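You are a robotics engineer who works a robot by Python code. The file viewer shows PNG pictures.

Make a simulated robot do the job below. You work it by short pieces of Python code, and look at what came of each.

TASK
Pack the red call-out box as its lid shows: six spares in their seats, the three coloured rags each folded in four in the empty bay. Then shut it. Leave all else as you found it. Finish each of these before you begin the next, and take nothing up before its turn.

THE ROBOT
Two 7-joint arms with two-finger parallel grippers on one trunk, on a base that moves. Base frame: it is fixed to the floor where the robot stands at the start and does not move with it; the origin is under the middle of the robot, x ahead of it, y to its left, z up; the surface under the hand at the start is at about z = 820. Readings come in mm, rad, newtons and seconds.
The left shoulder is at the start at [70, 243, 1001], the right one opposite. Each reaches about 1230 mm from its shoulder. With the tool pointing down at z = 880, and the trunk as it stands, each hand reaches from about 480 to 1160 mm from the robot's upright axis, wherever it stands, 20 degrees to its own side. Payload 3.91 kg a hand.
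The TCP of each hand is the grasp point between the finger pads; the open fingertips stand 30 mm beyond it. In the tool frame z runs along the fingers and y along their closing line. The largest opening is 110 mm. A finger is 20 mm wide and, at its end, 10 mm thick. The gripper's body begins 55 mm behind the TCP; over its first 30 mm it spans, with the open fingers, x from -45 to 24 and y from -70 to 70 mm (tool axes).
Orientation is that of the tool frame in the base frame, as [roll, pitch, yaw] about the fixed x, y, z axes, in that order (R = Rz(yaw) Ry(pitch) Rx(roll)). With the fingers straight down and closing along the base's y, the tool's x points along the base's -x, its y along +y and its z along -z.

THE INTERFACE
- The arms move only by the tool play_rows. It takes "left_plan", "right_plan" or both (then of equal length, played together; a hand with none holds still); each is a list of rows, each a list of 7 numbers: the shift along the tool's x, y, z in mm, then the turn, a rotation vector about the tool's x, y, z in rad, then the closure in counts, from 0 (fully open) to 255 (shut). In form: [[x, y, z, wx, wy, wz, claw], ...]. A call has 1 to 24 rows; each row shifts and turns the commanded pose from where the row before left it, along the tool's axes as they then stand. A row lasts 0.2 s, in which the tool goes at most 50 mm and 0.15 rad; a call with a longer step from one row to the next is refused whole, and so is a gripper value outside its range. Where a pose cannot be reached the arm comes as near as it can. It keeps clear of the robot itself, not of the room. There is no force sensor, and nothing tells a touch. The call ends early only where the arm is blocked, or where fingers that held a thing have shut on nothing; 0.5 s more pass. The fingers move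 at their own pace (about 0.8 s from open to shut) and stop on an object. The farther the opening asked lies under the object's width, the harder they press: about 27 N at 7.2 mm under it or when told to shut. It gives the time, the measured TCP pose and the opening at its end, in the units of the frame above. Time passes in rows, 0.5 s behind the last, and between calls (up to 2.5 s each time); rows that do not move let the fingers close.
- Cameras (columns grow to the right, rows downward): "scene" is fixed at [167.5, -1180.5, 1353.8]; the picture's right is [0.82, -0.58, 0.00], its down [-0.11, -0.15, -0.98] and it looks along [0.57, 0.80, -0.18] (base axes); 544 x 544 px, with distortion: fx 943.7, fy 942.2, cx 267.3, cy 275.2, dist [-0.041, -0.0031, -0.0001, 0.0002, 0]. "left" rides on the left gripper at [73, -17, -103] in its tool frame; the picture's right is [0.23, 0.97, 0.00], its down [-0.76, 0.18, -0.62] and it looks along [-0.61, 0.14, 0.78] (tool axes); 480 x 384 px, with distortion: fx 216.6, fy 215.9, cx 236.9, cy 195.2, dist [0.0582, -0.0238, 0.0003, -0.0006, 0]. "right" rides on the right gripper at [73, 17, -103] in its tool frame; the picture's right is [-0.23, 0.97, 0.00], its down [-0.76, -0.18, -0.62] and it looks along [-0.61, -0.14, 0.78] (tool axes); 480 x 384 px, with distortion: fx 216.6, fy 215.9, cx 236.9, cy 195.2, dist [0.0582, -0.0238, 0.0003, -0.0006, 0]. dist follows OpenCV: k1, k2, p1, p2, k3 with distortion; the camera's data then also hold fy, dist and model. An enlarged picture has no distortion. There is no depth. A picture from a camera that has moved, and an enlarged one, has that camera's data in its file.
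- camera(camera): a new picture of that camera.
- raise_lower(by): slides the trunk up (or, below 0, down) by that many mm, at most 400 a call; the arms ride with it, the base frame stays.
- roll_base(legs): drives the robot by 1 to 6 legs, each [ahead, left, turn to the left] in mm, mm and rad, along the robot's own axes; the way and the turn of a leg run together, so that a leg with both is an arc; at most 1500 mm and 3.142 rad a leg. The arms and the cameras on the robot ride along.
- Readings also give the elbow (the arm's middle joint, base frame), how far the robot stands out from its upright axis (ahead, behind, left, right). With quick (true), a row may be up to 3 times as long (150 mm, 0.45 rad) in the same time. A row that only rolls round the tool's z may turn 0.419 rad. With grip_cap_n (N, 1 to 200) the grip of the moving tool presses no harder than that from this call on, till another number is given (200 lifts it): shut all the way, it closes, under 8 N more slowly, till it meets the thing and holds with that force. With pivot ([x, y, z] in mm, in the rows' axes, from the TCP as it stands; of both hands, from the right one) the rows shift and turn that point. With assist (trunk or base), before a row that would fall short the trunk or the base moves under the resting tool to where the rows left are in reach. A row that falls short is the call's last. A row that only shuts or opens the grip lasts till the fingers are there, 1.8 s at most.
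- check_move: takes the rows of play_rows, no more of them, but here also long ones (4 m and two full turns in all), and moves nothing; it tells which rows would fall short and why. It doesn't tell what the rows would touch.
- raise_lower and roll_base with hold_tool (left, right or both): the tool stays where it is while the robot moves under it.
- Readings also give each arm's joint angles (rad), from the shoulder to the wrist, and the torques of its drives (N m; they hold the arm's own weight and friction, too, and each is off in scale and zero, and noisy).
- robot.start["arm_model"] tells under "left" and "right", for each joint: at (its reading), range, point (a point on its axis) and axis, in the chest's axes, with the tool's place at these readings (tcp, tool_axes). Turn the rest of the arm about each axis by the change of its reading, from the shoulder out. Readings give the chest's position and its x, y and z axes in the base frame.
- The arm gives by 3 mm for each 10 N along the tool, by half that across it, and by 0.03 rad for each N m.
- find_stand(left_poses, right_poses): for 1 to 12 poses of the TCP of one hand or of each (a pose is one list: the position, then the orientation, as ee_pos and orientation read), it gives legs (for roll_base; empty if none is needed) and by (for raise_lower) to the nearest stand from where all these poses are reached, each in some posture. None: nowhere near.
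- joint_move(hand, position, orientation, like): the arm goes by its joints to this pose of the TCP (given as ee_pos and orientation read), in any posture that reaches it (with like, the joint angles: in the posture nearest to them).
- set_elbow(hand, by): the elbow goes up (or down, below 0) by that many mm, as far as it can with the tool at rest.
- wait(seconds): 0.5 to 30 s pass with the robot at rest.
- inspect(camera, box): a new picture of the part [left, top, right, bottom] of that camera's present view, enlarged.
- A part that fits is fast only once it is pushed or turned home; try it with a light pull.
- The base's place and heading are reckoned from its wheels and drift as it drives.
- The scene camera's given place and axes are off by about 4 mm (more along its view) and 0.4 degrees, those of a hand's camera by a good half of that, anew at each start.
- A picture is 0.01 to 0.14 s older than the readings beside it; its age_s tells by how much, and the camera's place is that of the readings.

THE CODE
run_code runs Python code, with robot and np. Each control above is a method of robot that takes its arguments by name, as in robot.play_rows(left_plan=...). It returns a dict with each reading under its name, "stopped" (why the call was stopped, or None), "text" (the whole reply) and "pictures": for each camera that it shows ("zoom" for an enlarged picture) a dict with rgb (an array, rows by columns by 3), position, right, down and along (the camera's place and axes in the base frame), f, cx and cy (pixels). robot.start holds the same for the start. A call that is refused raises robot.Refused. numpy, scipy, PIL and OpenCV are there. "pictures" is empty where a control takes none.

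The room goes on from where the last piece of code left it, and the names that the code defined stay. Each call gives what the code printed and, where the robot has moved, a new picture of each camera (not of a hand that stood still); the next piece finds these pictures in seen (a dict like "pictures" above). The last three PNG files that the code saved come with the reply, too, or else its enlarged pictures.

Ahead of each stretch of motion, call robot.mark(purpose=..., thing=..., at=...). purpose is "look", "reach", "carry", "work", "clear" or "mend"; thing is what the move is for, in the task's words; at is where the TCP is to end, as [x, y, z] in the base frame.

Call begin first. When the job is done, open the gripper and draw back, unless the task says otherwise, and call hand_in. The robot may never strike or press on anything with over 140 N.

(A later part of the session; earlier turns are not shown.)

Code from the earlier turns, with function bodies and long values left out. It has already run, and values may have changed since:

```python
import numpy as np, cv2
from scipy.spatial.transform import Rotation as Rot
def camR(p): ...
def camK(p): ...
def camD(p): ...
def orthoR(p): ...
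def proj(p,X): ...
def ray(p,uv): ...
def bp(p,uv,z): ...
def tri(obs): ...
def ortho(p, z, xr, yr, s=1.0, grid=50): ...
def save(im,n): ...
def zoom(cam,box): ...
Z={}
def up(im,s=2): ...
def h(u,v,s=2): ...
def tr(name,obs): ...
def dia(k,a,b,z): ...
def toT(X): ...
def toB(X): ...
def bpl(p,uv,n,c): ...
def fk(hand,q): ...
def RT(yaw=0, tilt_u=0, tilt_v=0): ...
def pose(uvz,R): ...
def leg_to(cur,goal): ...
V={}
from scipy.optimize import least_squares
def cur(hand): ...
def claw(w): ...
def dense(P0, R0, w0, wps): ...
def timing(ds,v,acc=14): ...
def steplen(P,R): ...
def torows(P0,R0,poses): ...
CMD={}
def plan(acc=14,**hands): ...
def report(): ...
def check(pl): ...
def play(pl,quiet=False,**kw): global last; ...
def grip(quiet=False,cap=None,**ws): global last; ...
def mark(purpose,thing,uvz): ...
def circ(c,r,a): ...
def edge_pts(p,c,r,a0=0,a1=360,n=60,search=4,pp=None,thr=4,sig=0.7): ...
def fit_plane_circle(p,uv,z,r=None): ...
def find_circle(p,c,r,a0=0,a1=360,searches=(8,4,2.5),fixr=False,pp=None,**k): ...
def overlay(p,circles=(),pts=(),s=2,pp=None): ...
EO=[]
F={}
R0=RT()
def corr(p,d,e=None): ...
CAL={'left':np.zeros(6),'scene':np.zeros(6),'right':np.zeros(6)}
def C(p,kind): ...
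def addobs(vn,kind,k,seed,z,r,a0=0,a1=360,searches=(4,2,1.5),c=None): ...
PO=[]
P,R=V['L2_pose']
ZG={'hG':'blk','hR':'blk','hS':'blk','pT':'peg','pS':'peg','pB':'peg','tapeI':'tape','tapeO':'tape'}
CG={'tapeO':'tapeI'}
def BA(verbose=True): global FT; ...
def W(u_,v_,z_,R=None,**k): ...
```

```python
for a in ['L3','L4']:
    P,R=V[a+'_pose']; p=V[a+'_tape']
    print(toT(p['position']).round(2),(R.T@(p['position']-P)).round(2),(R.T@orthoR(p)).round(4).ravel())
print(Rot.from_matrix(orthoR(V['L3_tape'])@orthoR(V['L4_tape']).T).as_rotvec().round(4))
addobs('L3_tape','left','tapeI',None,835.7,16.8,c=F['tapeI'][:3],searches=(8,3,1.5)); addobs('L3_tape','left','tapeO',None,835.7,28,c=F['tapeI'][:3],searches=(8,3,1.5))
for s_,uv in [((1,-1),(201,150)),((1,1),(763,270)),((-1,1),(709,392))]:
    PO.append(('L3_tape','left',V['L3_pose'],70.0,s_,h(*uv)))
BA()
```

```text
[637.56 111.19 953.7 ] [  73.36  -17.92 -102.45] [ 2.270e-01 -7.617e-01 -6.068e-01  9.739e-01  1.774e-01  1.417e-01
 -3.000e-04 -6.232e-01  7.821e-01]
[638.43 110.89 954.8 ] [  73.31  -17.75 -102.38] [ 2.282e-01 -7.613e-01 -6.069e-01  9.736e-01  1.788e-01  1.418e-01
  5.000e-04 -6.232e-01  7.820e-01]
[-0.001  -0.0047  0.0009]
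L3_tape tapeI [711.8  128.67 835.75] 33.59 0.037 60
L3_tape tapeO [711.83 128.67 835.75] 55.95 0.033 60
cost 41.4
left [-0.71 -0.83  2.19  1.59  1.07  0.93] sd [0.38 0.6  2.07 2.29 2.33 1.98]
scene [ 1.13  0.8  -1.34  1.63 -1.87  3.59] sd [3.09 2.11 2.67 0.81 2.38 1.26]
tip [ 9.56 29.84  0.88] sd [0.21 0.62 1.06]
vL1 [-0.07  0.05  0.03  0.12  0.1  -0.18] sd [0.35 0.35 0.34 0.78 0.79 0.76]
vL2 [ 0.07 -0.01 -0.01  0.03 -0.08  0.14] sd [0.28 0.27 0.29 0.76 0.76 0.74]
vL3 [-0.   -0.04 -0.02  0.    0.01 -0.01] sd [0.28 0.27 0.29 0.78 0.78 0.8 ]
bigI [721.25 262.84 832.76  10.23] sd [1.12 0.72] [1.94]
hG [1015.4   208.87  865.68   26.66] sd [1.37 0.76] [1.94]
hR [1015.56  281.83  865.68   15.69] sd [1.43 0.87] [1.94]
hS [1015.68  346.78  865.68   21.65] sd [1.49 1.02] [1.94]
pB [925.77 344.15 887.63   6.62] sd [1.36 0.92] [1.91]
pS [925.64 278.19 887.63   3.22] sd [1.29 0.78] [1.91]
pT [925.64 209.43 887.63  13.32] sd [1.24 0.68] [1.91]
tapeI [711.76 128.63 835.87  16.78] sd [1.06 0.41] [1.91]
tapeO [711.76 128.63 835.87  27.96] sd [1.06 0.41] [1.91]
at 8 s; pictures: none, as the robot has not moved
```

```python
def inhand(vn,c,r,a0=0,a1=360,**k):
    p=V[vn]; pp=C(p,'left'); P,R=V[vn.split('_')[0]+'_pose']
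    c,r,e,uv=find_circle(p,c,r,a0,a1,pp=pp,**k); o=R.T@(toB(c)-P); print('in hand',o.round(2),'at',c.round(2),round(2*r,2),round(e,3),len(uv)); return o,c,r,uv
o_t,_,_,_=inhand('L4_tape',F['tapeI'][:3],16.8)
def tcp_for(c,o,R): return toT(toB(c)-R@o)
tg=tcp_for([F['pT'][0],F['pT'][1],893+18.5],o_t,R0); print(tg)
pl=plan(left=[W(712.3,128.5,958,R0,r=60),W(tg[0],tg[1],958,R0,r=35),W(*tg,R0,v=25)])
check(pl)
mark('carry','tape',[tg[0],tg[1],901])
play(pl)
V['L5_tape']=zoom('left',[150,100,330,244]); V['L5_pose']=cur('left'); V['L5_b']=zoom('left',[270,130,420,250])
V['S5_f']=zoom('scene',[240,365,340,465])
save(up(V['L5_tape']['rgb']),'a.png');save(up(V['L5_b']['rgb']),'b.png');save(up(V['S5_f']['rgb']),'c.png')
```

```text
in hand [-0.41  0.21 16.43] at [711.95 128.9  835.87] 33.56 0.038 60
[925.22647011 209.22762876 927.92544524]
11 rows; every row is in reach
left T [924.4 210.5 929. ] w 55.0  err [-0.8  1.2  1.1] rot [ 0.002  0.002 -0.002] q [2.01, 0.85, -1.92, 1.81, 1.84, -1.49, 0.9]
right T [ 782.1 -549.3 1214. ] w 110.0  q [2.78, 1.09, -2.33, 1.73, -1.04, 1.85, -2.62]
at 11 s; pictures: scene, left, a.png, b.png, c.png
```

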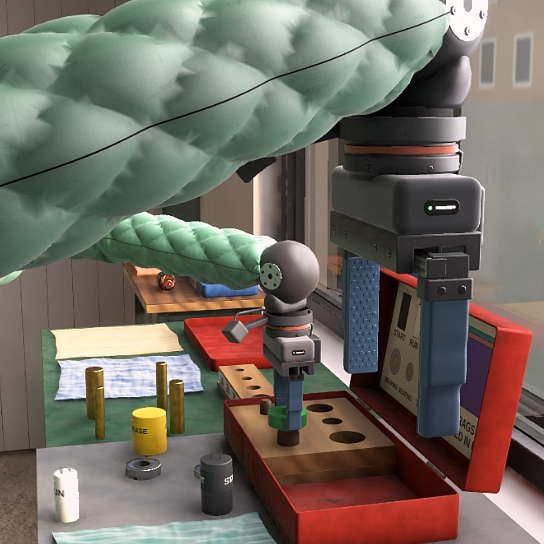

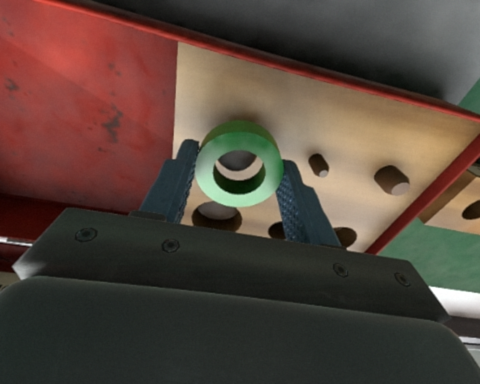

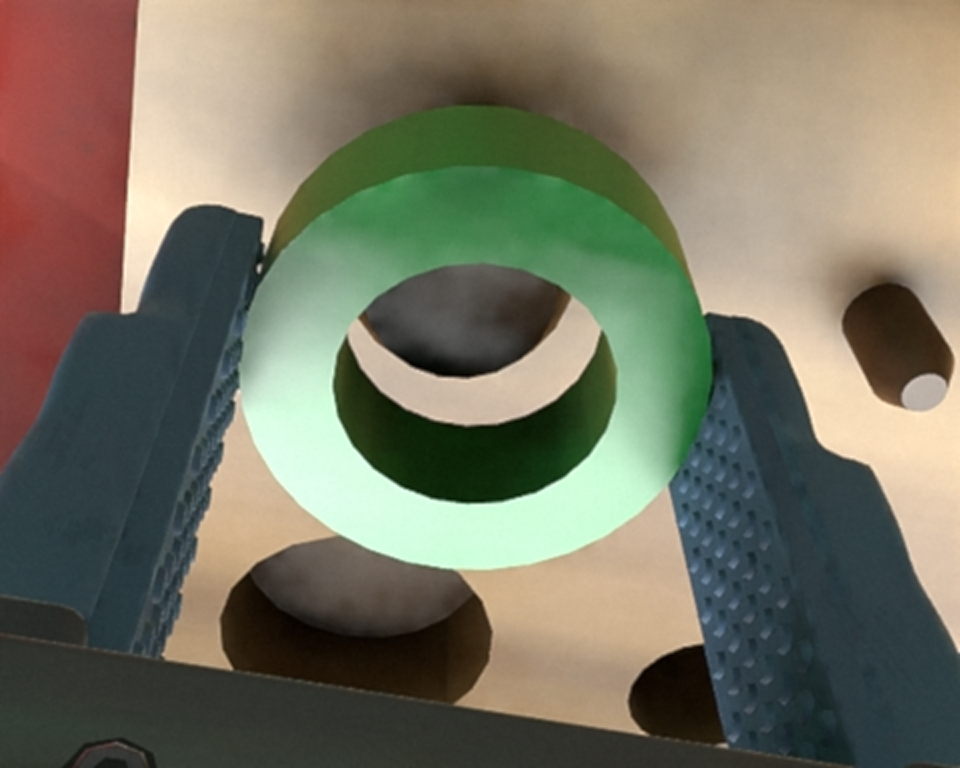

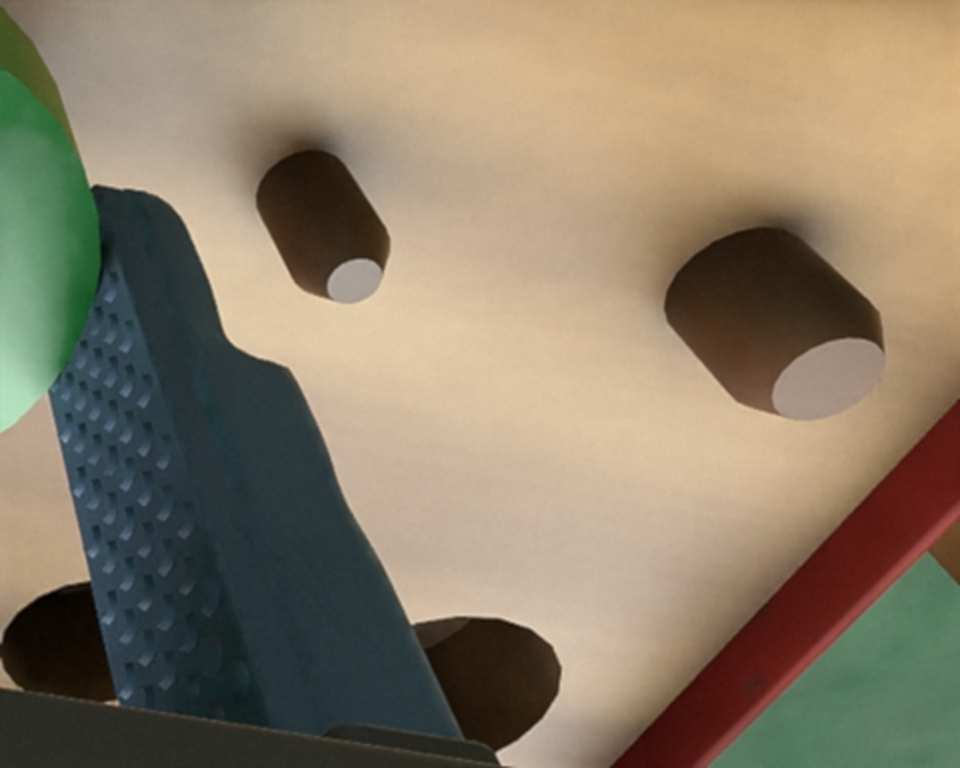

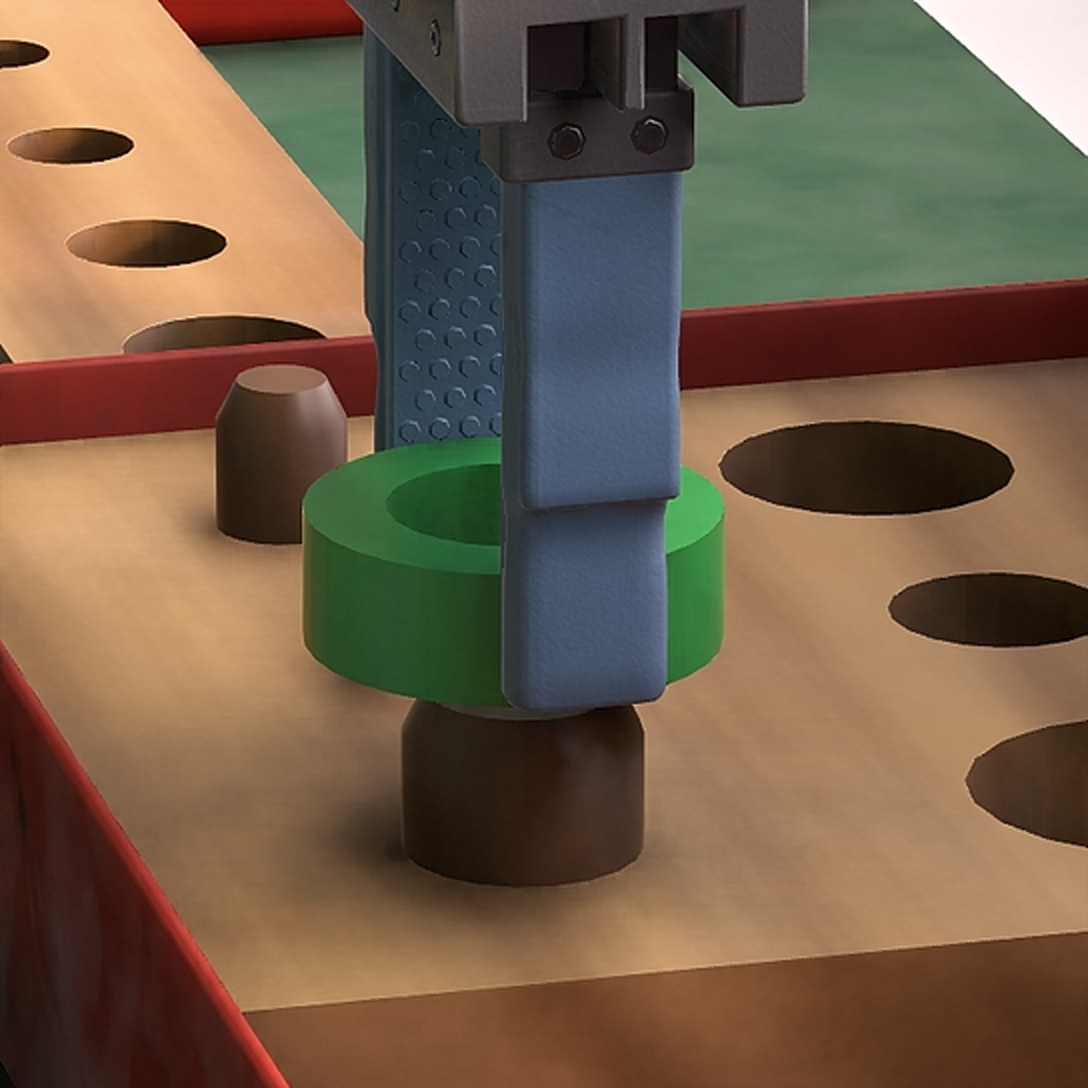

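```python
addobs('L5_b','left','pS',None,0,3.2,c=F['pS'][:3],searches=(5,2,1.5))
addobs('L5_b','left','pB',None,0,6.6,c=F['pB'][:3],searches=(5,2,1.5))
addobs('L5_tape','left','pT',None,0,13.3,-40,40,c=F['pT'][:3],searches=(3,))
addobs('L5_tape','left','hG',None,0,26.6,60,140,c=F['hG'][:3],searches=(3,))
addobs('L5_tape','left','hG',None,0,26.6,250,295,c=F['hG'][:3],searches=(3,))
BA()
P,R=cur('left'); c0=toT(P+R@o_t)
o5,c5,r5,uv=inhand('L5_tape',c0,16.8)
print('offset',c5[:2]-F['pT'][:2])
save(overlay(V['L5_tape'],[(c5,r5),(F['pT'][:3],F['pT'][3]),(F['hG'][:3],F['hG'][3])],[e[3] for e in EO if e[0]=='L5_tape'],pp=C(V['L5_tape'],'left')),'a.png')
```

```text
L5_b pS [925.9  277.87 887.63] 6.46 0.013 56
L5_b pB [926.04 343.86 887.63] 13.18 0.031 56
L5_tape pT [925.27 208.83 887.63] 26.85 0.044 60
L5_tape hG [1015.58  208.93  865.68] 52.56 0.07 60
L5_tape hG [1015.67  209.26  865.68] 54.64 0.069 60
cost 54.4
left [-0.54 -0.71  2.21  2.34  0.06  0.45] sd [0.32 0.54 2.06 1.64 1.9  1.76]
scene [ 0.55  0.88 -1.17  1.56 -1.39  3.56] sd [2.9  2.   2.01 0.66 2.12 1.14]
tip [ 9.56 29.84  0.87] sd [0.21 0.62 1.06]
vL1 [-0.11  0.01  0.03  0.12 -0.2  -0.41] sd [0.31 0.3  0.31 0.7  0.75 0.73]
vL2 [ 0.12  0.01 -0.01  0.15 -0.16 -0.05] sd [0.28 0.27 0.28 0.77 0.77 0.72]
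vL3 [-0.01 -0.08 -0.06 -0.01  0.02 -0.03] sd [0.27 0.27 0.28 0.78 0.78 0.8 ]
vL5 [ 0.01  0.06  0.05 -0.17  0.47  0.45] sd [0.3  0.3  0.26 0.7  0.86 0.75]
bigI [721.34 262.81 832.62  10.22] sd [1.07 0.68] [1.91]
hG [1015.42  208.56  865.64   26.63] sd [1.12 0.5 ] [1.88]
hR [1015.55  281.43  865.64   15.69] sd [1.14 0.56] [1.88]
hS [1015.69  346.32  865.64   21.63] sd [1.18 0.64] [1.88]
pB [925.84 343.76 887.58   6.6 ] sd [1.15 0.58] [1.87]
pS [925.72 277.87 887.58   3.22] sd [1.1  0.49] [1.87]
pT [925.51 209.04 887.58  13.22] sd [1.07 0.44] [1.87]
tapeI [711.82 128.61 835.75  16.78] sd [1.04 0.41] [1.88]
tapeO [711.82 128.61 835.75  27.97] sd [1.04 0.41] [1.88]
in hand [-0.47  0.04 16.43] at [924.83 210.53 912.57] 33.53 0.035 60
offset [-0.67976373  1.48372386]
at 11 s; pictures: a.png
```

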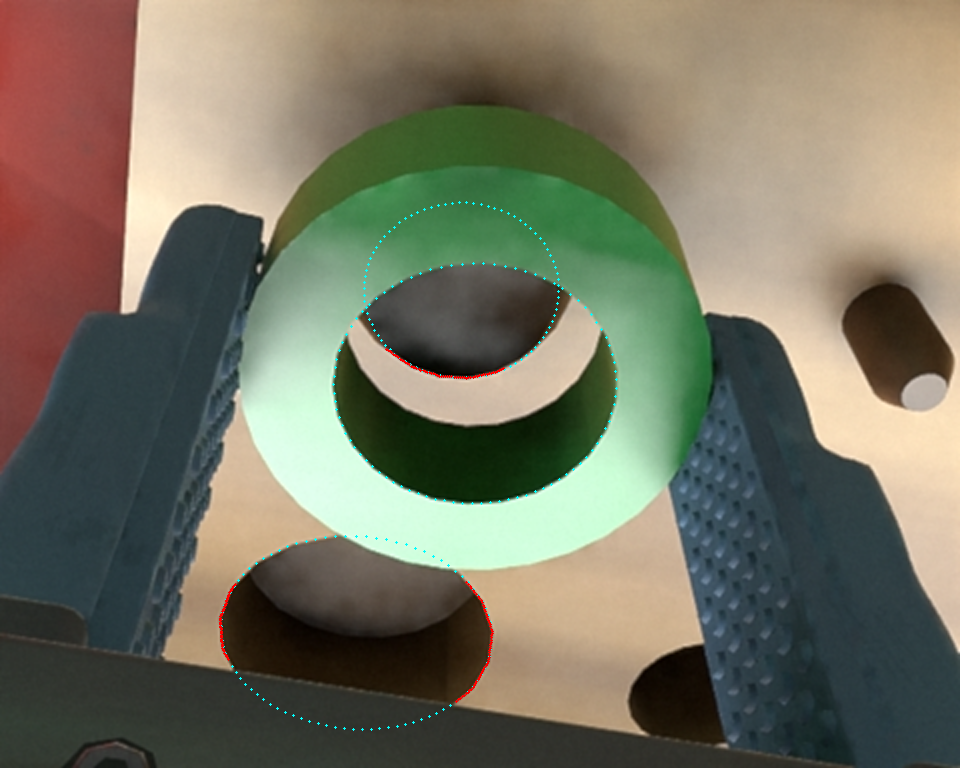

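```python
def fit_z(p,kind,c,r,a0,a1,z0):
    pp=C(p,kind); uv=edge_pts(p,[c[0],c[1],z0],r,a0,a1,pp=pp,search=4)
    o=least_squares(lambda z:np.linalg.norm(toT(bp(pp,uv,z[0]))[:,:2]-c[:2],axis=1)-r,[z0],loss='soft_l1',f_scale=.1); return o.x[0]
print('table z',fit_z(V['L3_tape'],'left',F['tapeI'],27.97,140,220,817),fit_z(V['L2_tape'],'left',F['tapeI'],27.97,150,210,817),fit_z(V['S0_a'],'scene',F['tapeI'],27.97,210,300,817))
c=toT(CMD['left'][0])
mark('carry','tape',[c[0]+.7,c[1]-1.3,900])
play(plan(left=[W(c[0]+.7,c[1]-1.3,922,R0,v=10,r=2),W(c[0]+.7,c[1]-1.3,900.3,R0,v=10)]))
V['S6_f']=zoom('scene',[240,365,340,465]);V['L6_tape']=zoom('left',[150,100,330,244])
save(up(V['L6_tape']['rgb']),'a.png');save(up(V['S6_f']['rgb']),'c.png')
```

```text
table z 817.8663389464355 817.2495821263658 817.7900139068064
left T [925.2 209.2 901.2] w 55.0  err [-0.7  1.2  0.9] rot [ 0.002  0.002 -0.002] q [1.98, 0.85, -1.92, 1.82, 1.81, -1.47, 0.91]
right T [ 782.3 -549.2 1213.8] w 110.0  q [2.78, 1.08, -2.33, 1.73, -1.04, 1.85, -2.62]
at 12 s; pictures: scene, left, a.png, c.png
```

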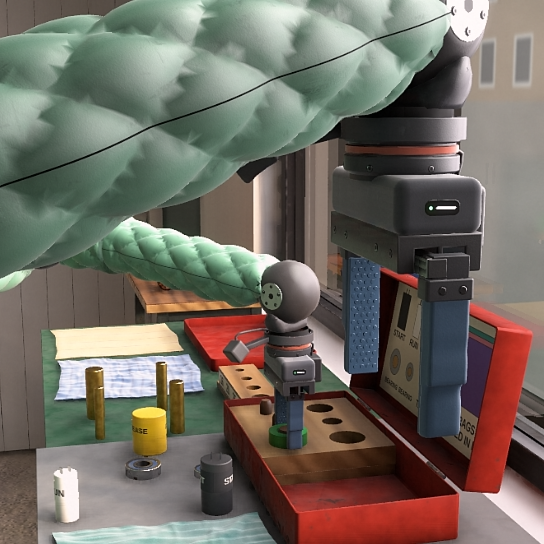

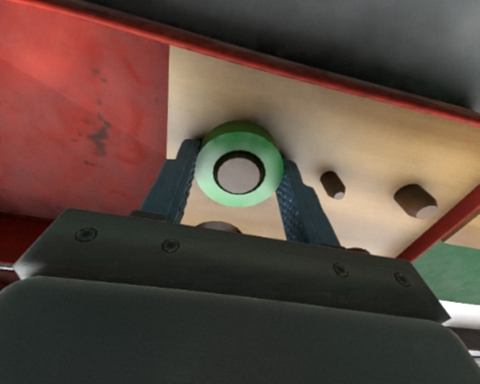

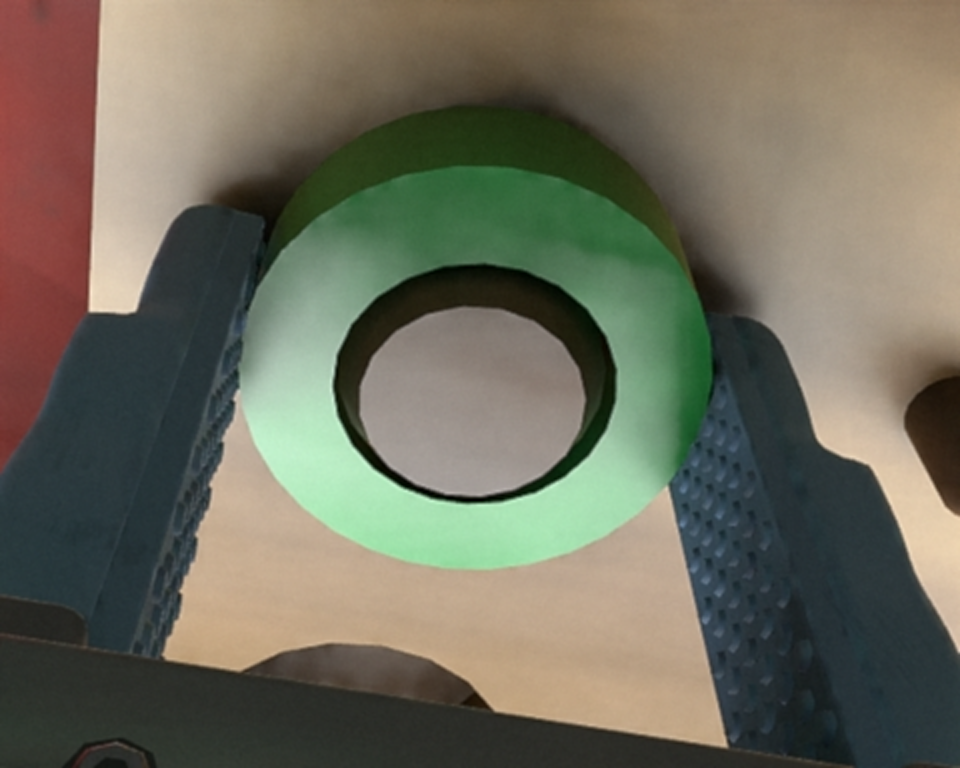

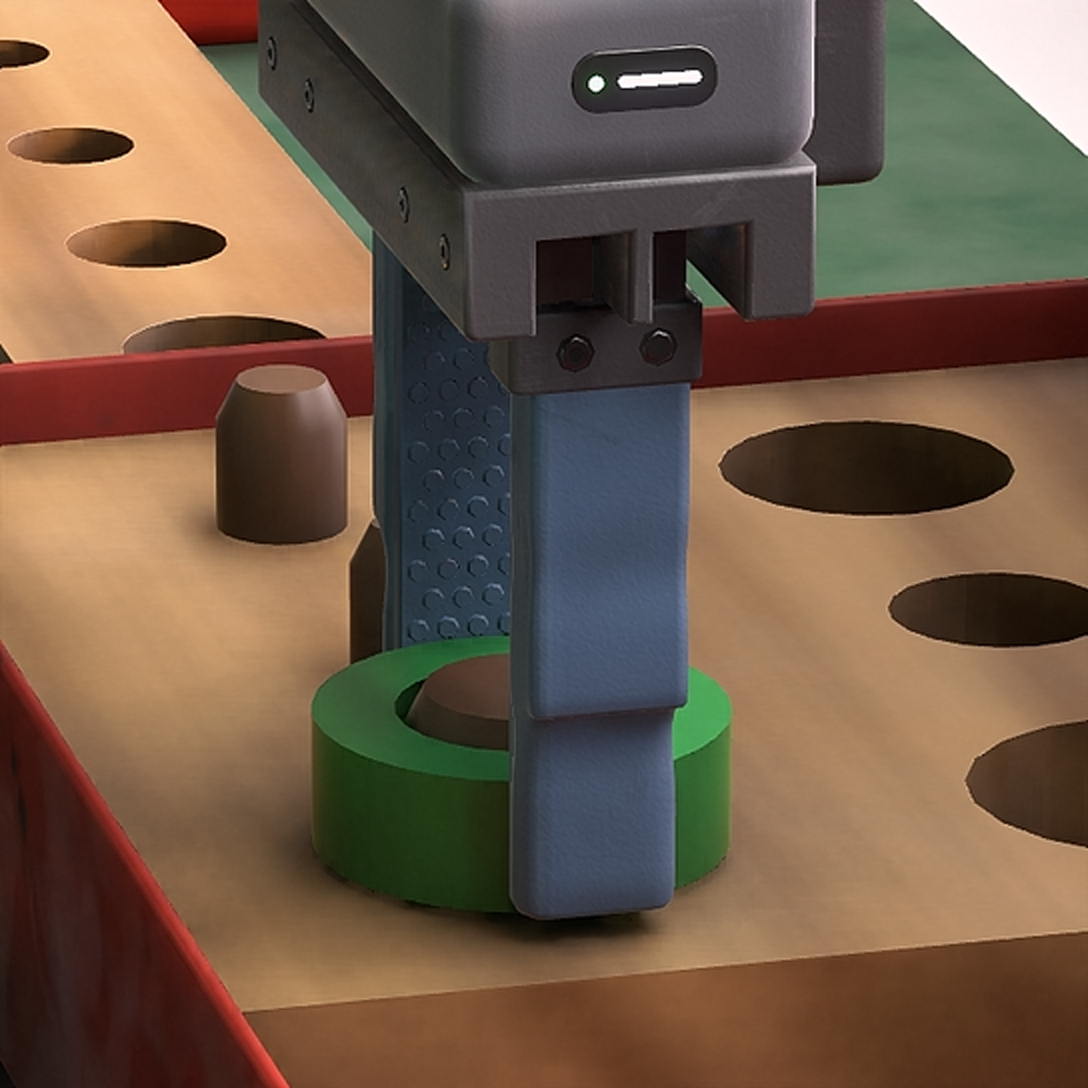

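```python
V['L6_pose']=cur('left')
addobs('L6_tape','left','pT',None,0,13.2,c=F['pT'][:3],searches=(3,1.5))
CMD['left']=(CMD['left'][0]+toB([-.7,1.1,.9]),CMD['left'][1]); c=toT(CMD['left'][0])
mark('clear','tape',[c[0],c[1],935])
grip(left=68,quiet=True)
mark('reach','small bearing',[808,234,849])
play(plan(left=[W(c[0],c[1],945,R0,r=22),W(808,234,945,R0,w=58,r=35),W(808,234,885,R0,w=54)]))
def zat(cam,uvz,size,kind=None):
    p=seen_now(cam); q=proj(C(p,cam),toB(uvz))[0]; Wd,H=(544,544) if cam=='scene' else (480,384); sh=size*H/Wd
    x0=int(np.clip(q[0]-size/2,0,Wd-size)); y0=int(np.clip(q[1]-sh/2,0,H-sh))
    return zoom(cam,[x0,y0,x0+size,y0+sh])
def seen_now(cam): return robot.camera(camera=cam)['pictures'][cam]
V['L7_a']=zat('left',[808,234,829],130); V['L7_pose']=cur('left')
save(up(V['L7_a']['rgb']),'a.png')
```

```text
L6_tape pT [926.02 208.96 887.58] 26.43 0.045 60
left T [807.  234.1 885.4] w 56.0  err [-1.   0.1  0.4] rot [ 0.002 -0.    -0.002] q [2.03, 1.02, -1.96, 2.1, 1.77, -1.46, 1.02]
right T [ 782.  -548.9 1214.2] w 110.0  q [2.78, 1.08, -2.33, 1.73, -1.04, 1.85, -2.62]
at 15 s; pictures: scene, left, a.png
```

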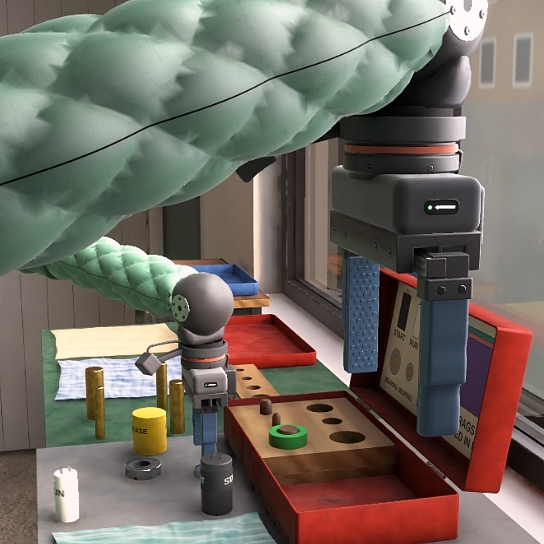

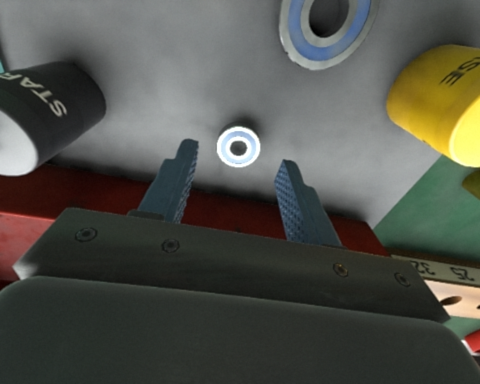

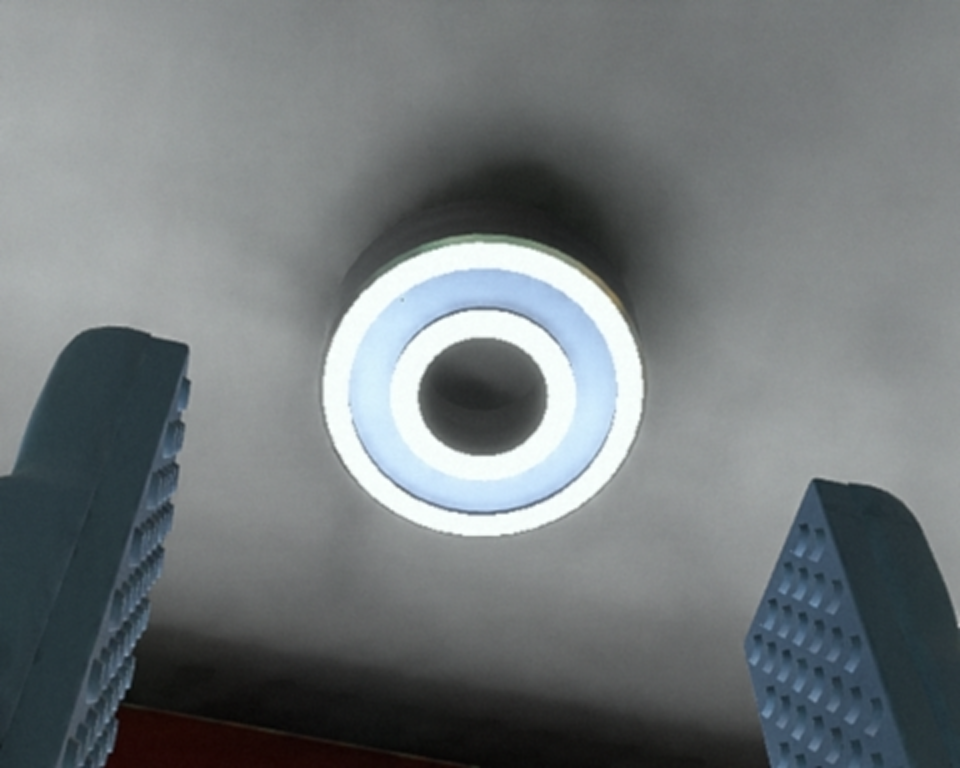

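```python
c,r,uv=addobs('L7_a','left','smallI',(483,396),828.7,6.9)
for s_,uv in [((1,-1),(188,345)),((1,1),(815,478)),((-1,1),(744,650))]:
    PO.append(('L7_a','left',V['L7_pose'],56.0,s_,h(*uv)))
p=C(seen['left'],'left')
print('START base',find_circle(seen['left'],[802,117,817.7],21,80,170,fixr=True,pp=p,searches=(4,2))[:3])
print('grease base',find_circle(seen['left'],[743,352,817.7],26,200,290,fixr=True,pp=p,searches=(4,2))[:3])
mark('reach','small bearing',[c[0],c[1],849.5])
play(plan(left=[W(c[0]+.8,c[1]-.1,870,R0,w=48,r=10),W(c[0]+.8,c[1]-.1,849.2,R0,w=48,v=18)]))
V['L8_a']=zat('left',c,130); V['L8_pose']=cur('left')
addobs('L8_a','left','smallI',None,828.7,6.9,c=c)
grip(left=0,cap=14)
V['L9_a']=zat('left',c,130); V['L9_pose']=cur('left')
o_s,cs_,rs_,uv=inhand('L9_a',c,6.9)
save(overlay(V['L9_a'],[(cs_,rs_)],[uv],pp=C(V['L9_a'],'left')),'a.png')
```

```text
L7_a smallI [809.39 234.56 828.7 ] 13.74 0.015 60
Traceback (most recent call last):
  File "code12", line 114, in find_circle
    uv=edge_pts(p,c,r,a0,a1,search=s,pp=pp,**k); x,e=fit_plane_circle(pp,uv,c[2],r if fixr else None); c[:2]=x[:2]; r=x[2]
                                                     ~~~~~~~~~~~~~~~~^^^^^^^^^^^^^^^^^^^^^^^^^^^^^^^^
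  File "code12", line 106, in fit_plane_circle
    X=toT(bp(p,uv,z))[:,:2]; c0=X.mean(0)
          ~~^^^^^^^^
  File "code3", line 22, in bp
    d=ray(p,uv); t=(z-p['position'][2])/d[:,2]
  File "code3", line 18, in ray
    n=cv2.undistortPointsIter(uv.reshape(-1,1,2),camK(p),camD(p),None,None,(cv2.TERM_CRITERIA_COUNT|cv2.TERM_CRITERIA_EPS,50,1e-9)).reshape(-1,2)
      ~~~~~~~~~~~~~~~~~~~~~~~^^^^^^^^^^^^^^^^^^^^^^^^^^^^^^^^^^^^^^^^^^^^^^^^^^^^^^^^^^^^^^^^^^^^^^^^^^^^^^^^^^^^^^^^^^^^^^^^^^^^^^
cv2.error: OpenCV(4.12.0) /io/opencv/modules/calib3d/src/undistort.dispatch.cpp:347: error: (-215:Assertion failed) CV_IS_MAT(_src) && CV_IS_MAT(_dst) && (_src->rows == 1 || _src->cols == 1) && (_dst->rows == 1 || _dst->cols == 1) && _src->cols + _src->rows - 1 == _dst->rows + _dst->cols - 1 && (CV_MAT_TYPE(_src->type) == CV_32FC2 || CV_MAT_TYPE(_src->type) == CV_64FC2) && (CV_MAT_TYPE(_dst->type) == CV_32FC2 || CV_MAT_TYPE(_dst->type) == CV_64FC2) in function 'cvUndistortPointsInternal'
at 15 s; pictures: none, as the robot has not moved
```

```python
V['L7_full']=seen['left']
c=F['smallI'][:3].copy()
mark('reach','small bearing',[c[0],c[1],849.5])
play(plan(left=[W(c[0]+.8,c[1]-.1,870,R0,w=48,r=10),W(c[0]+.8,c[1]-.1,849.2,R0,w=48,v=18)]))
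V['L8_a']=zat('left',c,130); V['L8_pose']=cur('left')
grip(left=0,cap=14)
V['L9_a']=zat('left',c,130); V['L9_pose']=cur('left')
addobs('L8_a','left','smallI',None,828.7,6.9,c=c)
o_s,cs_,rs_,uv=inhand('L9_a',c,6.9)
save(overlay(V['L9_a'],[(cs_,rs_)],[uv],pp=C(V['L9_a'],'left')),'a.png')
```

```text
left T [809.6 234.3 850.1] w 48.0  err [-0.6 -0.2  0.9] rot [ 0.004  0.002 -0.002] q [1.98, 1.02, -1.97, 2.1, 1.72, -1.43, 1.03]
right T [ 782.1 -549.  1214.1] w 110.0  q [2.78, 1.08, -2.33, 1.73, -1.04, 1.85, -2.62]
left T [809.8 234.7 850.2] w 34.2  err [-0.4  0.2  1. ] rot [ 0.002 -0.003 -0.002] q [1.98, 1.02, -1.97, 2.11, 1.72, -1.42, 1.03]
right T [ 782.1 -549.2 1214. ] w 110.0  q [2.78, 1.08, -2.33, 1.73, -1.04, 1.85, -2.62]
L8_a smallI [809.6  234.65 828.7 ] 13.75 0.018 60
in hand [ 0.51  0.21 21.5 ] at [809.32 234.93 828.7 ] 13.78 0.016 60
at 17 s; pictures: scene, left, a.png
```

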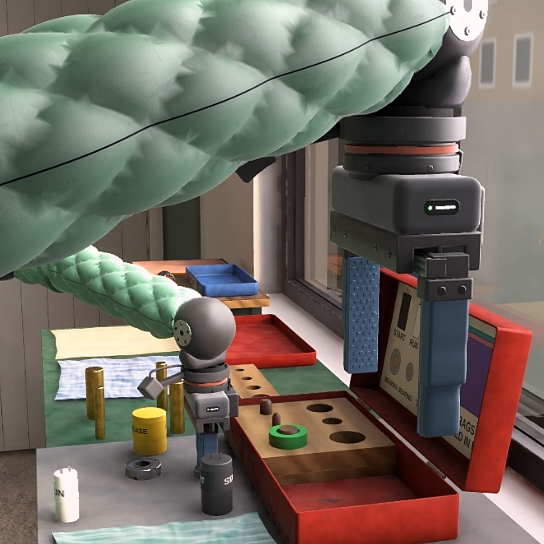

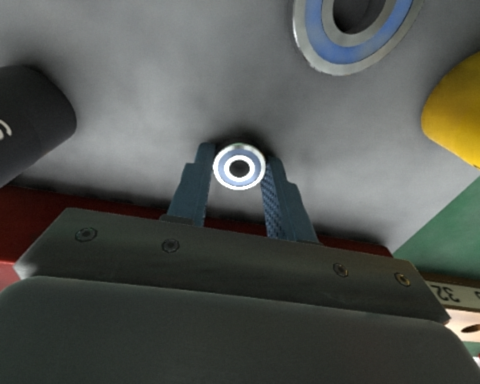

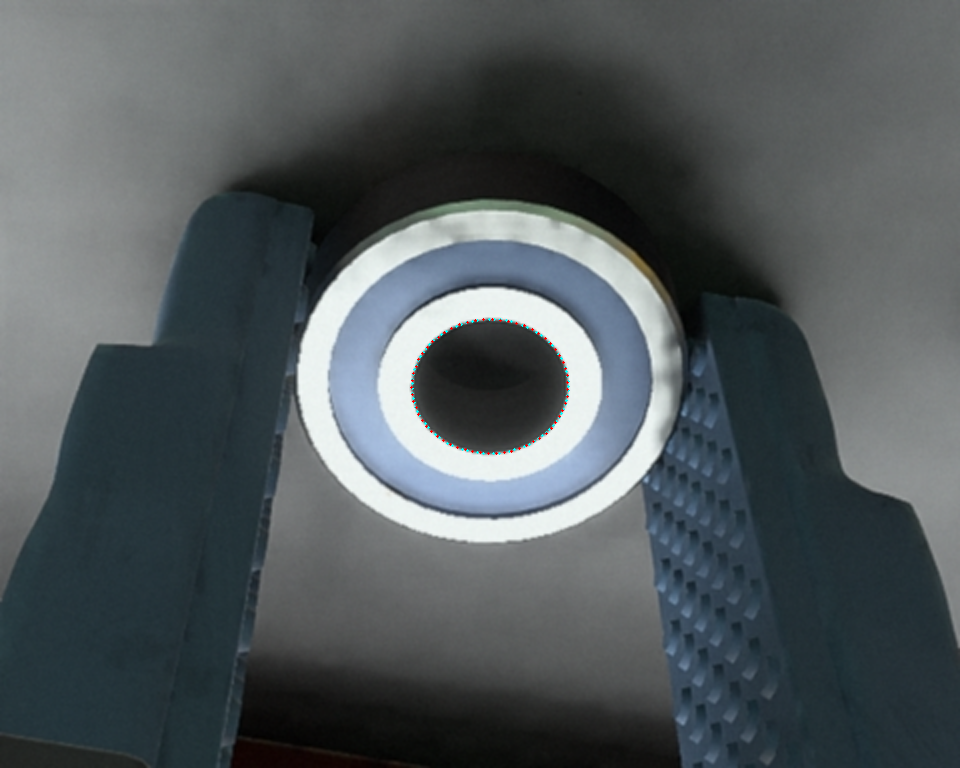

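```python
BA(False); o_s,_,_,_=inhand('L9_a',F['smallI'][:3],6.9); print(F['smallI'],F['pS'],CAL['left'].round(2))
CMD['left']=(CMD['left'][0]+toB([-.6,0,.6]),CMD['left'][1]); c=toT(CMD['left'][0])
tg=tcp_for([F['pS'][0],F['pS'][1],893+11],o_s,R0); print(tg)
mark('carry','small bearing',[tg[0],tg[1],898])
play(plan(left=[W(c[0],c[1],945,R0,r=35),W(tg[0],tg[1],945,R0,r=18),W(*tg,R0,v=25)]))
V['L10_a']=zat('left',[926,278,890],180); V['L10_pose']=cur('left')
V['S10_f']=zoom('scene',[230,350,330,450])
P,R=cur('left'); o,c5,r5,uv=inhand('L10_a',toT(P+R@o_s),6.9); print('offset',c5[:2]-F['pS'][:2])
save(overlay(V['L10_a'],[(c5,r5)]+[(F[k][:3],F[k][3]) for k in ['pS','pT','pB','hR']],pp=C(V['L10_a'],'left')),'a.png');save(up(V['S10_f']['rgb']),'c.png')
```

```text
in hand [ 1.5  -0.   19.95] at [808.32 234.71 830.25] 13.64 0.016 60
[808.58800336 234.40806518 830.2459424    6.81255625] [925.63633398 277.8063652  887.92857871   3.2218268 ] [-0.49 -0.78  1.81  1.9  -0.11  0.58]
[927.13866903 277.80872278 923.94966192]
left T [927.6 278.3 923.5] w 34.2  err [ 0.4  0.4 -0.4] rot [ 0.     0.003 -0.002] q [2.0, 0.94, -1.92, 1.79, 1.82, -1.52, 0.8]
right T [ 782.2 -549.1 1214. ] w 110.0  q [2.78, 1.09, -2.33, 1.73, -1.04, 1.85, -2.62]
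in hand [ 1.33  0.03 19.95] at [926.2  278.3  903.55] 13.6 0.02 60
offset [0.56463439 0.49003467]
at 19 s; pictures: scene, left, a.png, c.png
```

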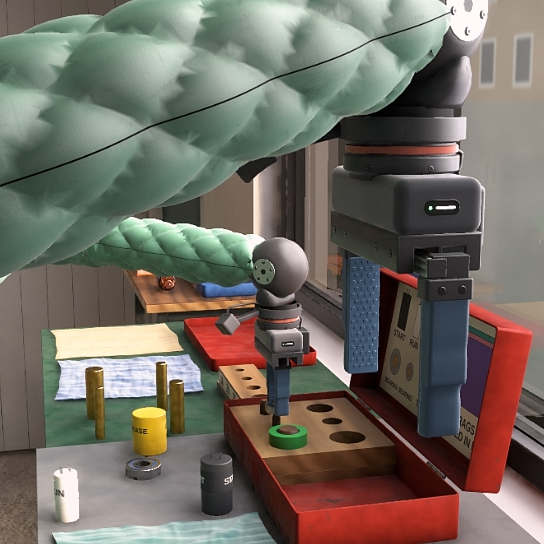

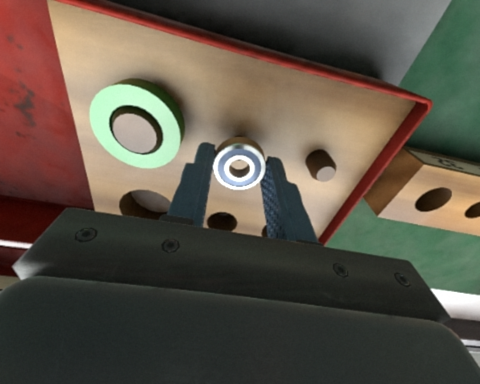

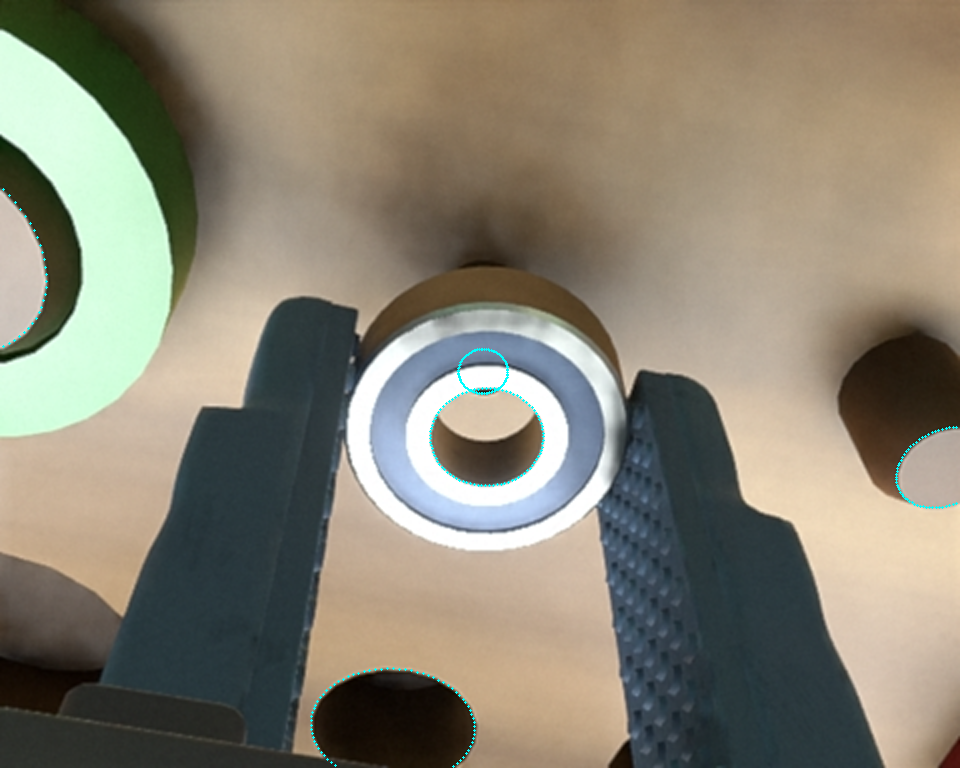

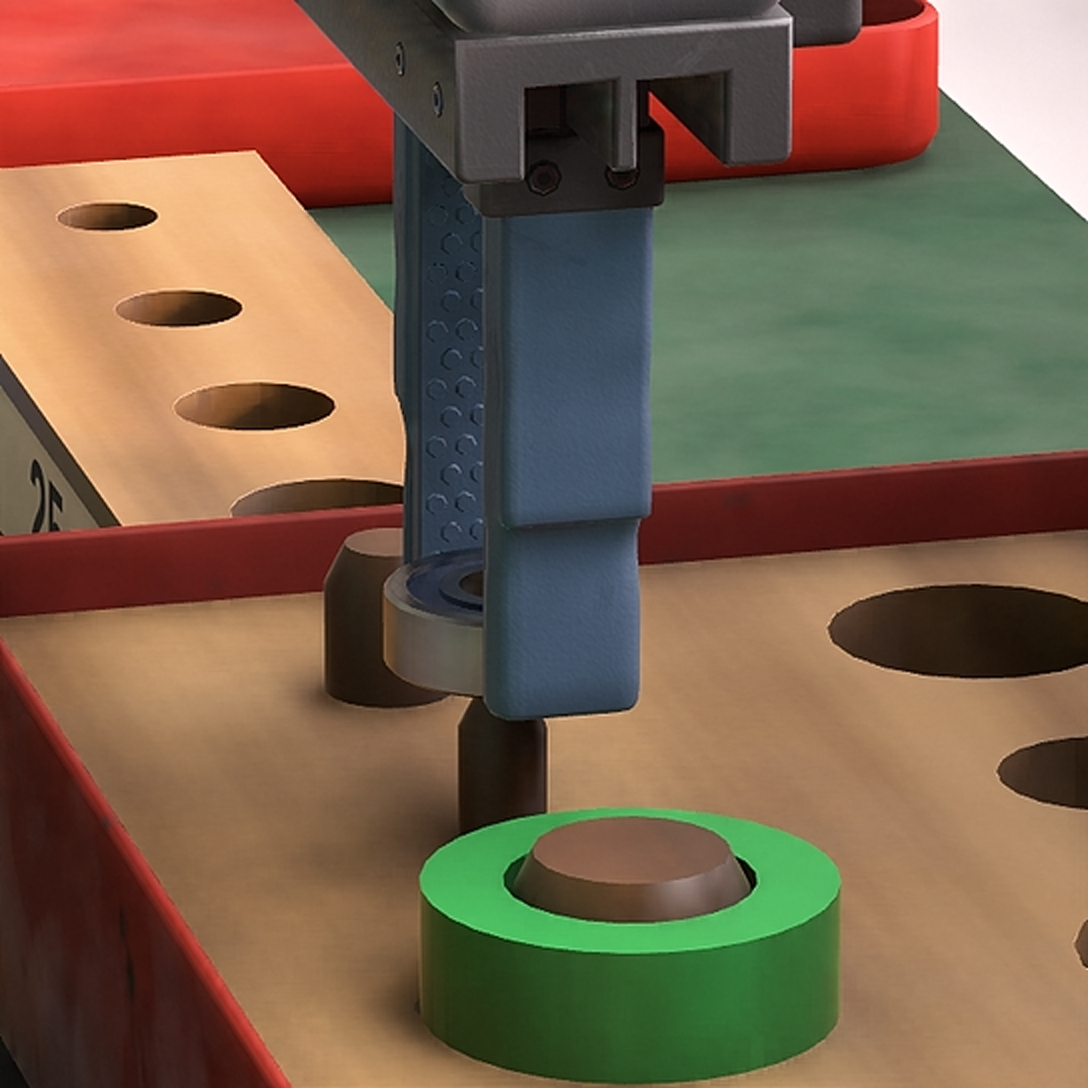

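```python
c=toT(CMD['left'][0])
mark('carry','small bearing',[c[0]-.9,c[1]-.5,899])
play(plan(left=[W(c[0]-.9,c[1]-.5,919,R0,v=10,r=2),W(c[0]-.9,c[1]-.5,898.6,R0,v=10)]))
V['L11_a']=zat('left',[926,278,880],130); V['L11_pose']=cur('left')
save(up(V['L11_a']['rgb']),'a.png')
P,R=cur('left')
if abs(P[2]-898.6)<1.5:
    c=toT(CMD['left'][0])
    mark('clear','small bearing',[c[0],c[1],935]); grip(left=45,quiet=True)
    b=F['bigI']
    mark('reach','big bearing',[b[0],b[1],850])
    play(plan(left=[W(c[0],c[1],945,R0,r=22),W(b[0],b[1],945,R0,w=70,r=45),W(b[0],b[1],885,R0,w=68)]))
    V['L12_a']=zat('left',b[:3],160); V['L12_pose']=cur('left')
    cb,r,uv=addobs('L12_a','left','bigI',None,0,10.2,c=b[:3],searches=(6,3,1.5))
    save(overlay(V['L12_a'],[(cb,r)],[uv],pp=C(V['L12_a'],'left')),'b.png')
```

```text
left T [927.1 277.3 898.6] w 34.2  err [0.9 0.  0. ] rot [ 0.002  0.002 -0.002] q [1.99, 0.94, -1.94, 1.8, 1.8, -1.48, 0.8]
right T [ 782.5 -549.  1214. ] w 110.0  q [2.78, 1.08, -2.33, 1.73, -1.04, 1.85, -2.62]
left T [721.  262.8 884.4] w 68.5  err [-0.2  0.  -0.6] rot [ 0.004  0.002 -0.002] q [2.06, 1.18, -1.95, 2.29, 1.76, -1.51, 1.07]
right T [ 782.1 -548.7 1214.1] w 110.0  q [2.78, 1.08, -2.33, 1.73, -1.04, 1.85, -2.62]
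L12_a bigI [721.15 262.86 832.91] 20.51 0.022 60
at 24 s; pictures: scene, left, a.png, b.png
```

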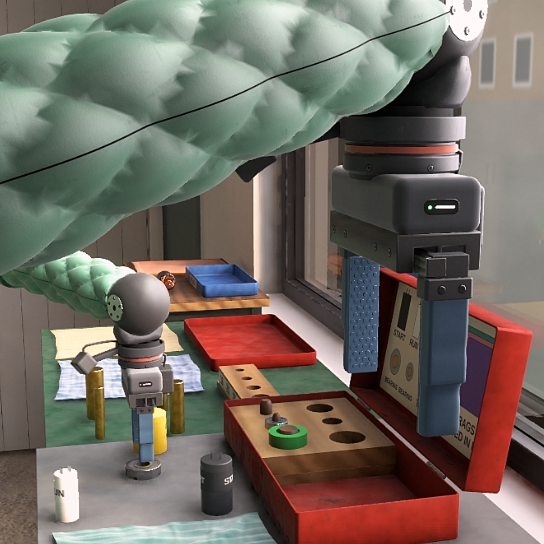

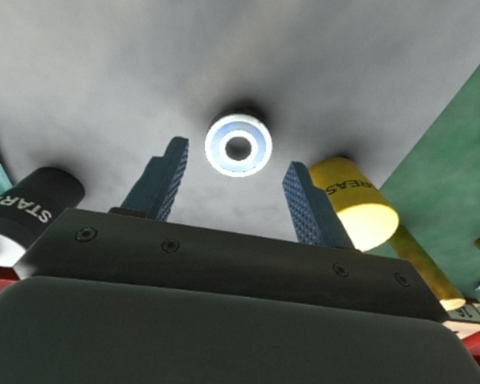

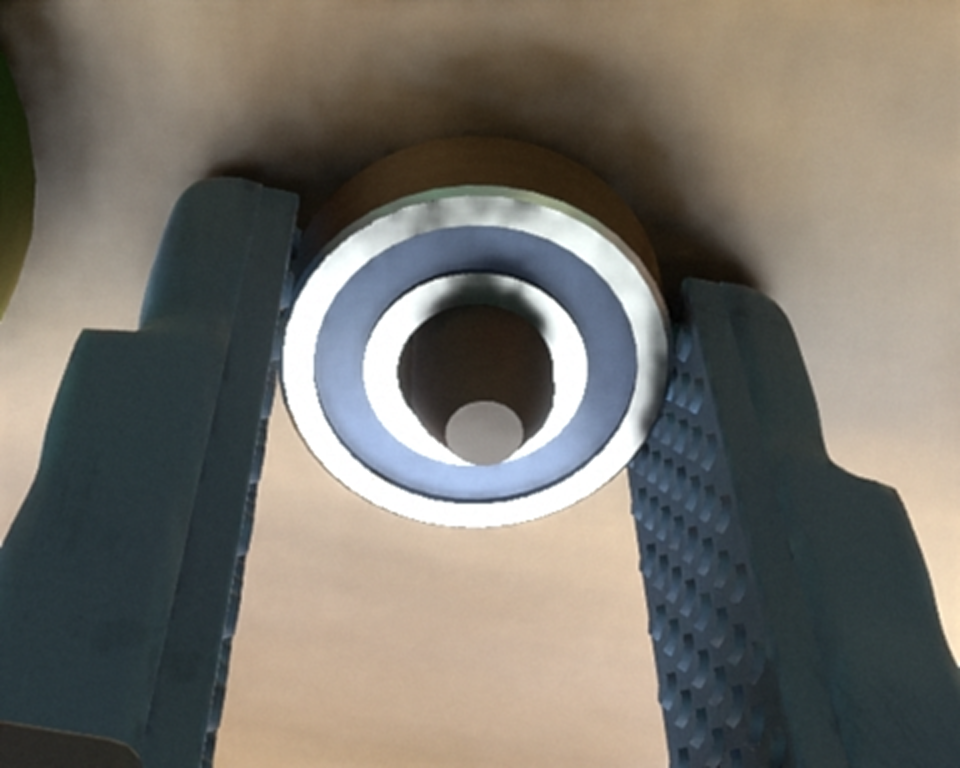

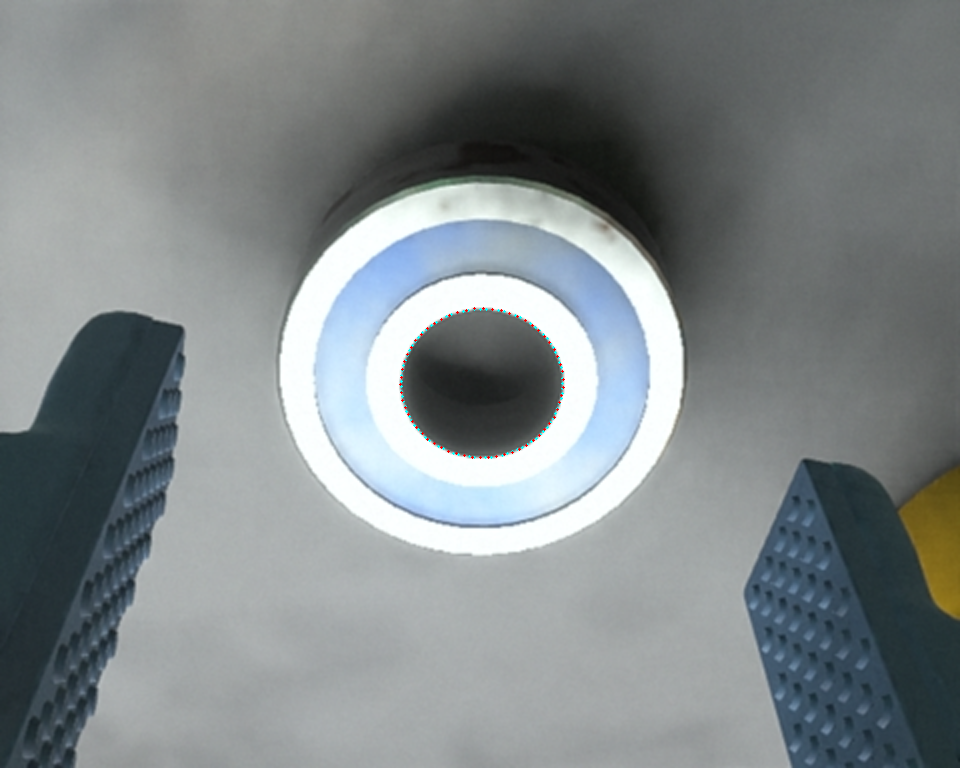

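```python
BA(False)
print(toT(bp(C(V['L5_b'],'left'),[h(958,400),h(613,767)],F['hG'][2])).round(1),F['pB'],F['hS'],F['bigI'])
print(toT(bp(C(V['L1_seats'],'left'),[h(958,327),h(665,767)],F['hG'][2])).round(1))
```

```text
[[ 936.1  388.6  866. ]
 [1025.4  388.9  866. ]] [925.74933578 343.70097919 887.94207516   6.60081177] [1015.63825824  346.29319777  865.98198787   21.63758499] [721.16160817 262.84984087 832.91316891  10.23805838]
[[ 923.   388.9  866. ]
 [1064.5  389.6  866. ]]
at 24 s; pictures: none, as the robot has not moved
```

```python
c=F['bigI'][:3].copy()
mark('reach','big bearing',[c[0],c[1],850.5])
play(plan(left=[W(c[0],c[1],870,R0,w=64,r=10),W(c[0],c[1],850.5,R0,w=64,v=18)]),quiet=True)
V['L13_a']=zat('left',c,160); V['L13_pose']=cur('left')
grip(left=0,cap=16)
V['L14_a']=zat('left',c,160); V['L14_pose']=cur('left')
addobs('L13_a','left','bigI',None,0,10.2,c=c)
o_b,_,_,_=inhand('L14_a',c,10.2); zg=V['L14_pose'][0][2]
c=toT(CMD['left'][0])
tg=tcp_for([F['pB'][0],F['pB'][1],893+15],o_b,R0); print(tg)
mark('carry','big bearing',[tg[0],tg[1],899])
play(plan(left=[W(c[0],c[1],948,R0,r=60),W(tg[0],tg[1],948,R0,r=22),W(*tg,R0,v=25)]))
V['L15_a']=zat('left',[926,325,890],200); V['L15_pose']=cur('left')
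V['S15_f']=zoom('scene',[220,345,320,445])
P,R=cur('left'); o,c5,r5,uv=inhand('L15_a',toT(P+R@o_b),10.2); print('offset',c5[:2]-F['pB'][:2])
save(overlay(V['L15_a'],[(c5,r5)]+[(F[k][:3],F[k][3]) for k in ['pS','hS','pB','hR']],pp=C(V['L15_a'],'left')),'a.png');save(up(V['S15_f']['rgb']),'c.png')
```

```text
left T [721.4 263.2 850.1] w 51.8  err [ 0.2  0.4 -0.4] rot [ 0.002 -0.003 -0.002] q [2.04, 1.18, -2.0, 2.3, 1.7, -1.46, 1.08]
right T [ 782.2 -548.8 1214.1] w 110.0  q [2.78, 1.08, -2.33, 1.73, -1.04, 1.85, -2.63]
L13_a bigI [721.24 262.9  832.91] 20.52 0.02 60
in hand [-0.04  0.05 17.19] at [721.45 263.29 832.91] 20.49 0.014 60
[925.71001197 343.65199318 925.18712622]
left T [926.1 343.9 924.7] w 51.5  err [ 0.4  0.3 -0.5] rot [0.002 0.    0.   ] q [2.02, 1.02, -1.94, 1.76, 1.8, -1.54, 0.7]
right T [ 782.1 -548.6 1214.3] w 110.0  q [2.78, 1.08, -2.33, 1.73, -1.04, 1.85, -2.62]
in hand [-0.04  0.17 17.19] at [926.17 344.11 907.51] 20.45 0.03 60
offset [0.42280762 0.41271464]
at 28 s; pictures: scene, left, a.png, c.png
```

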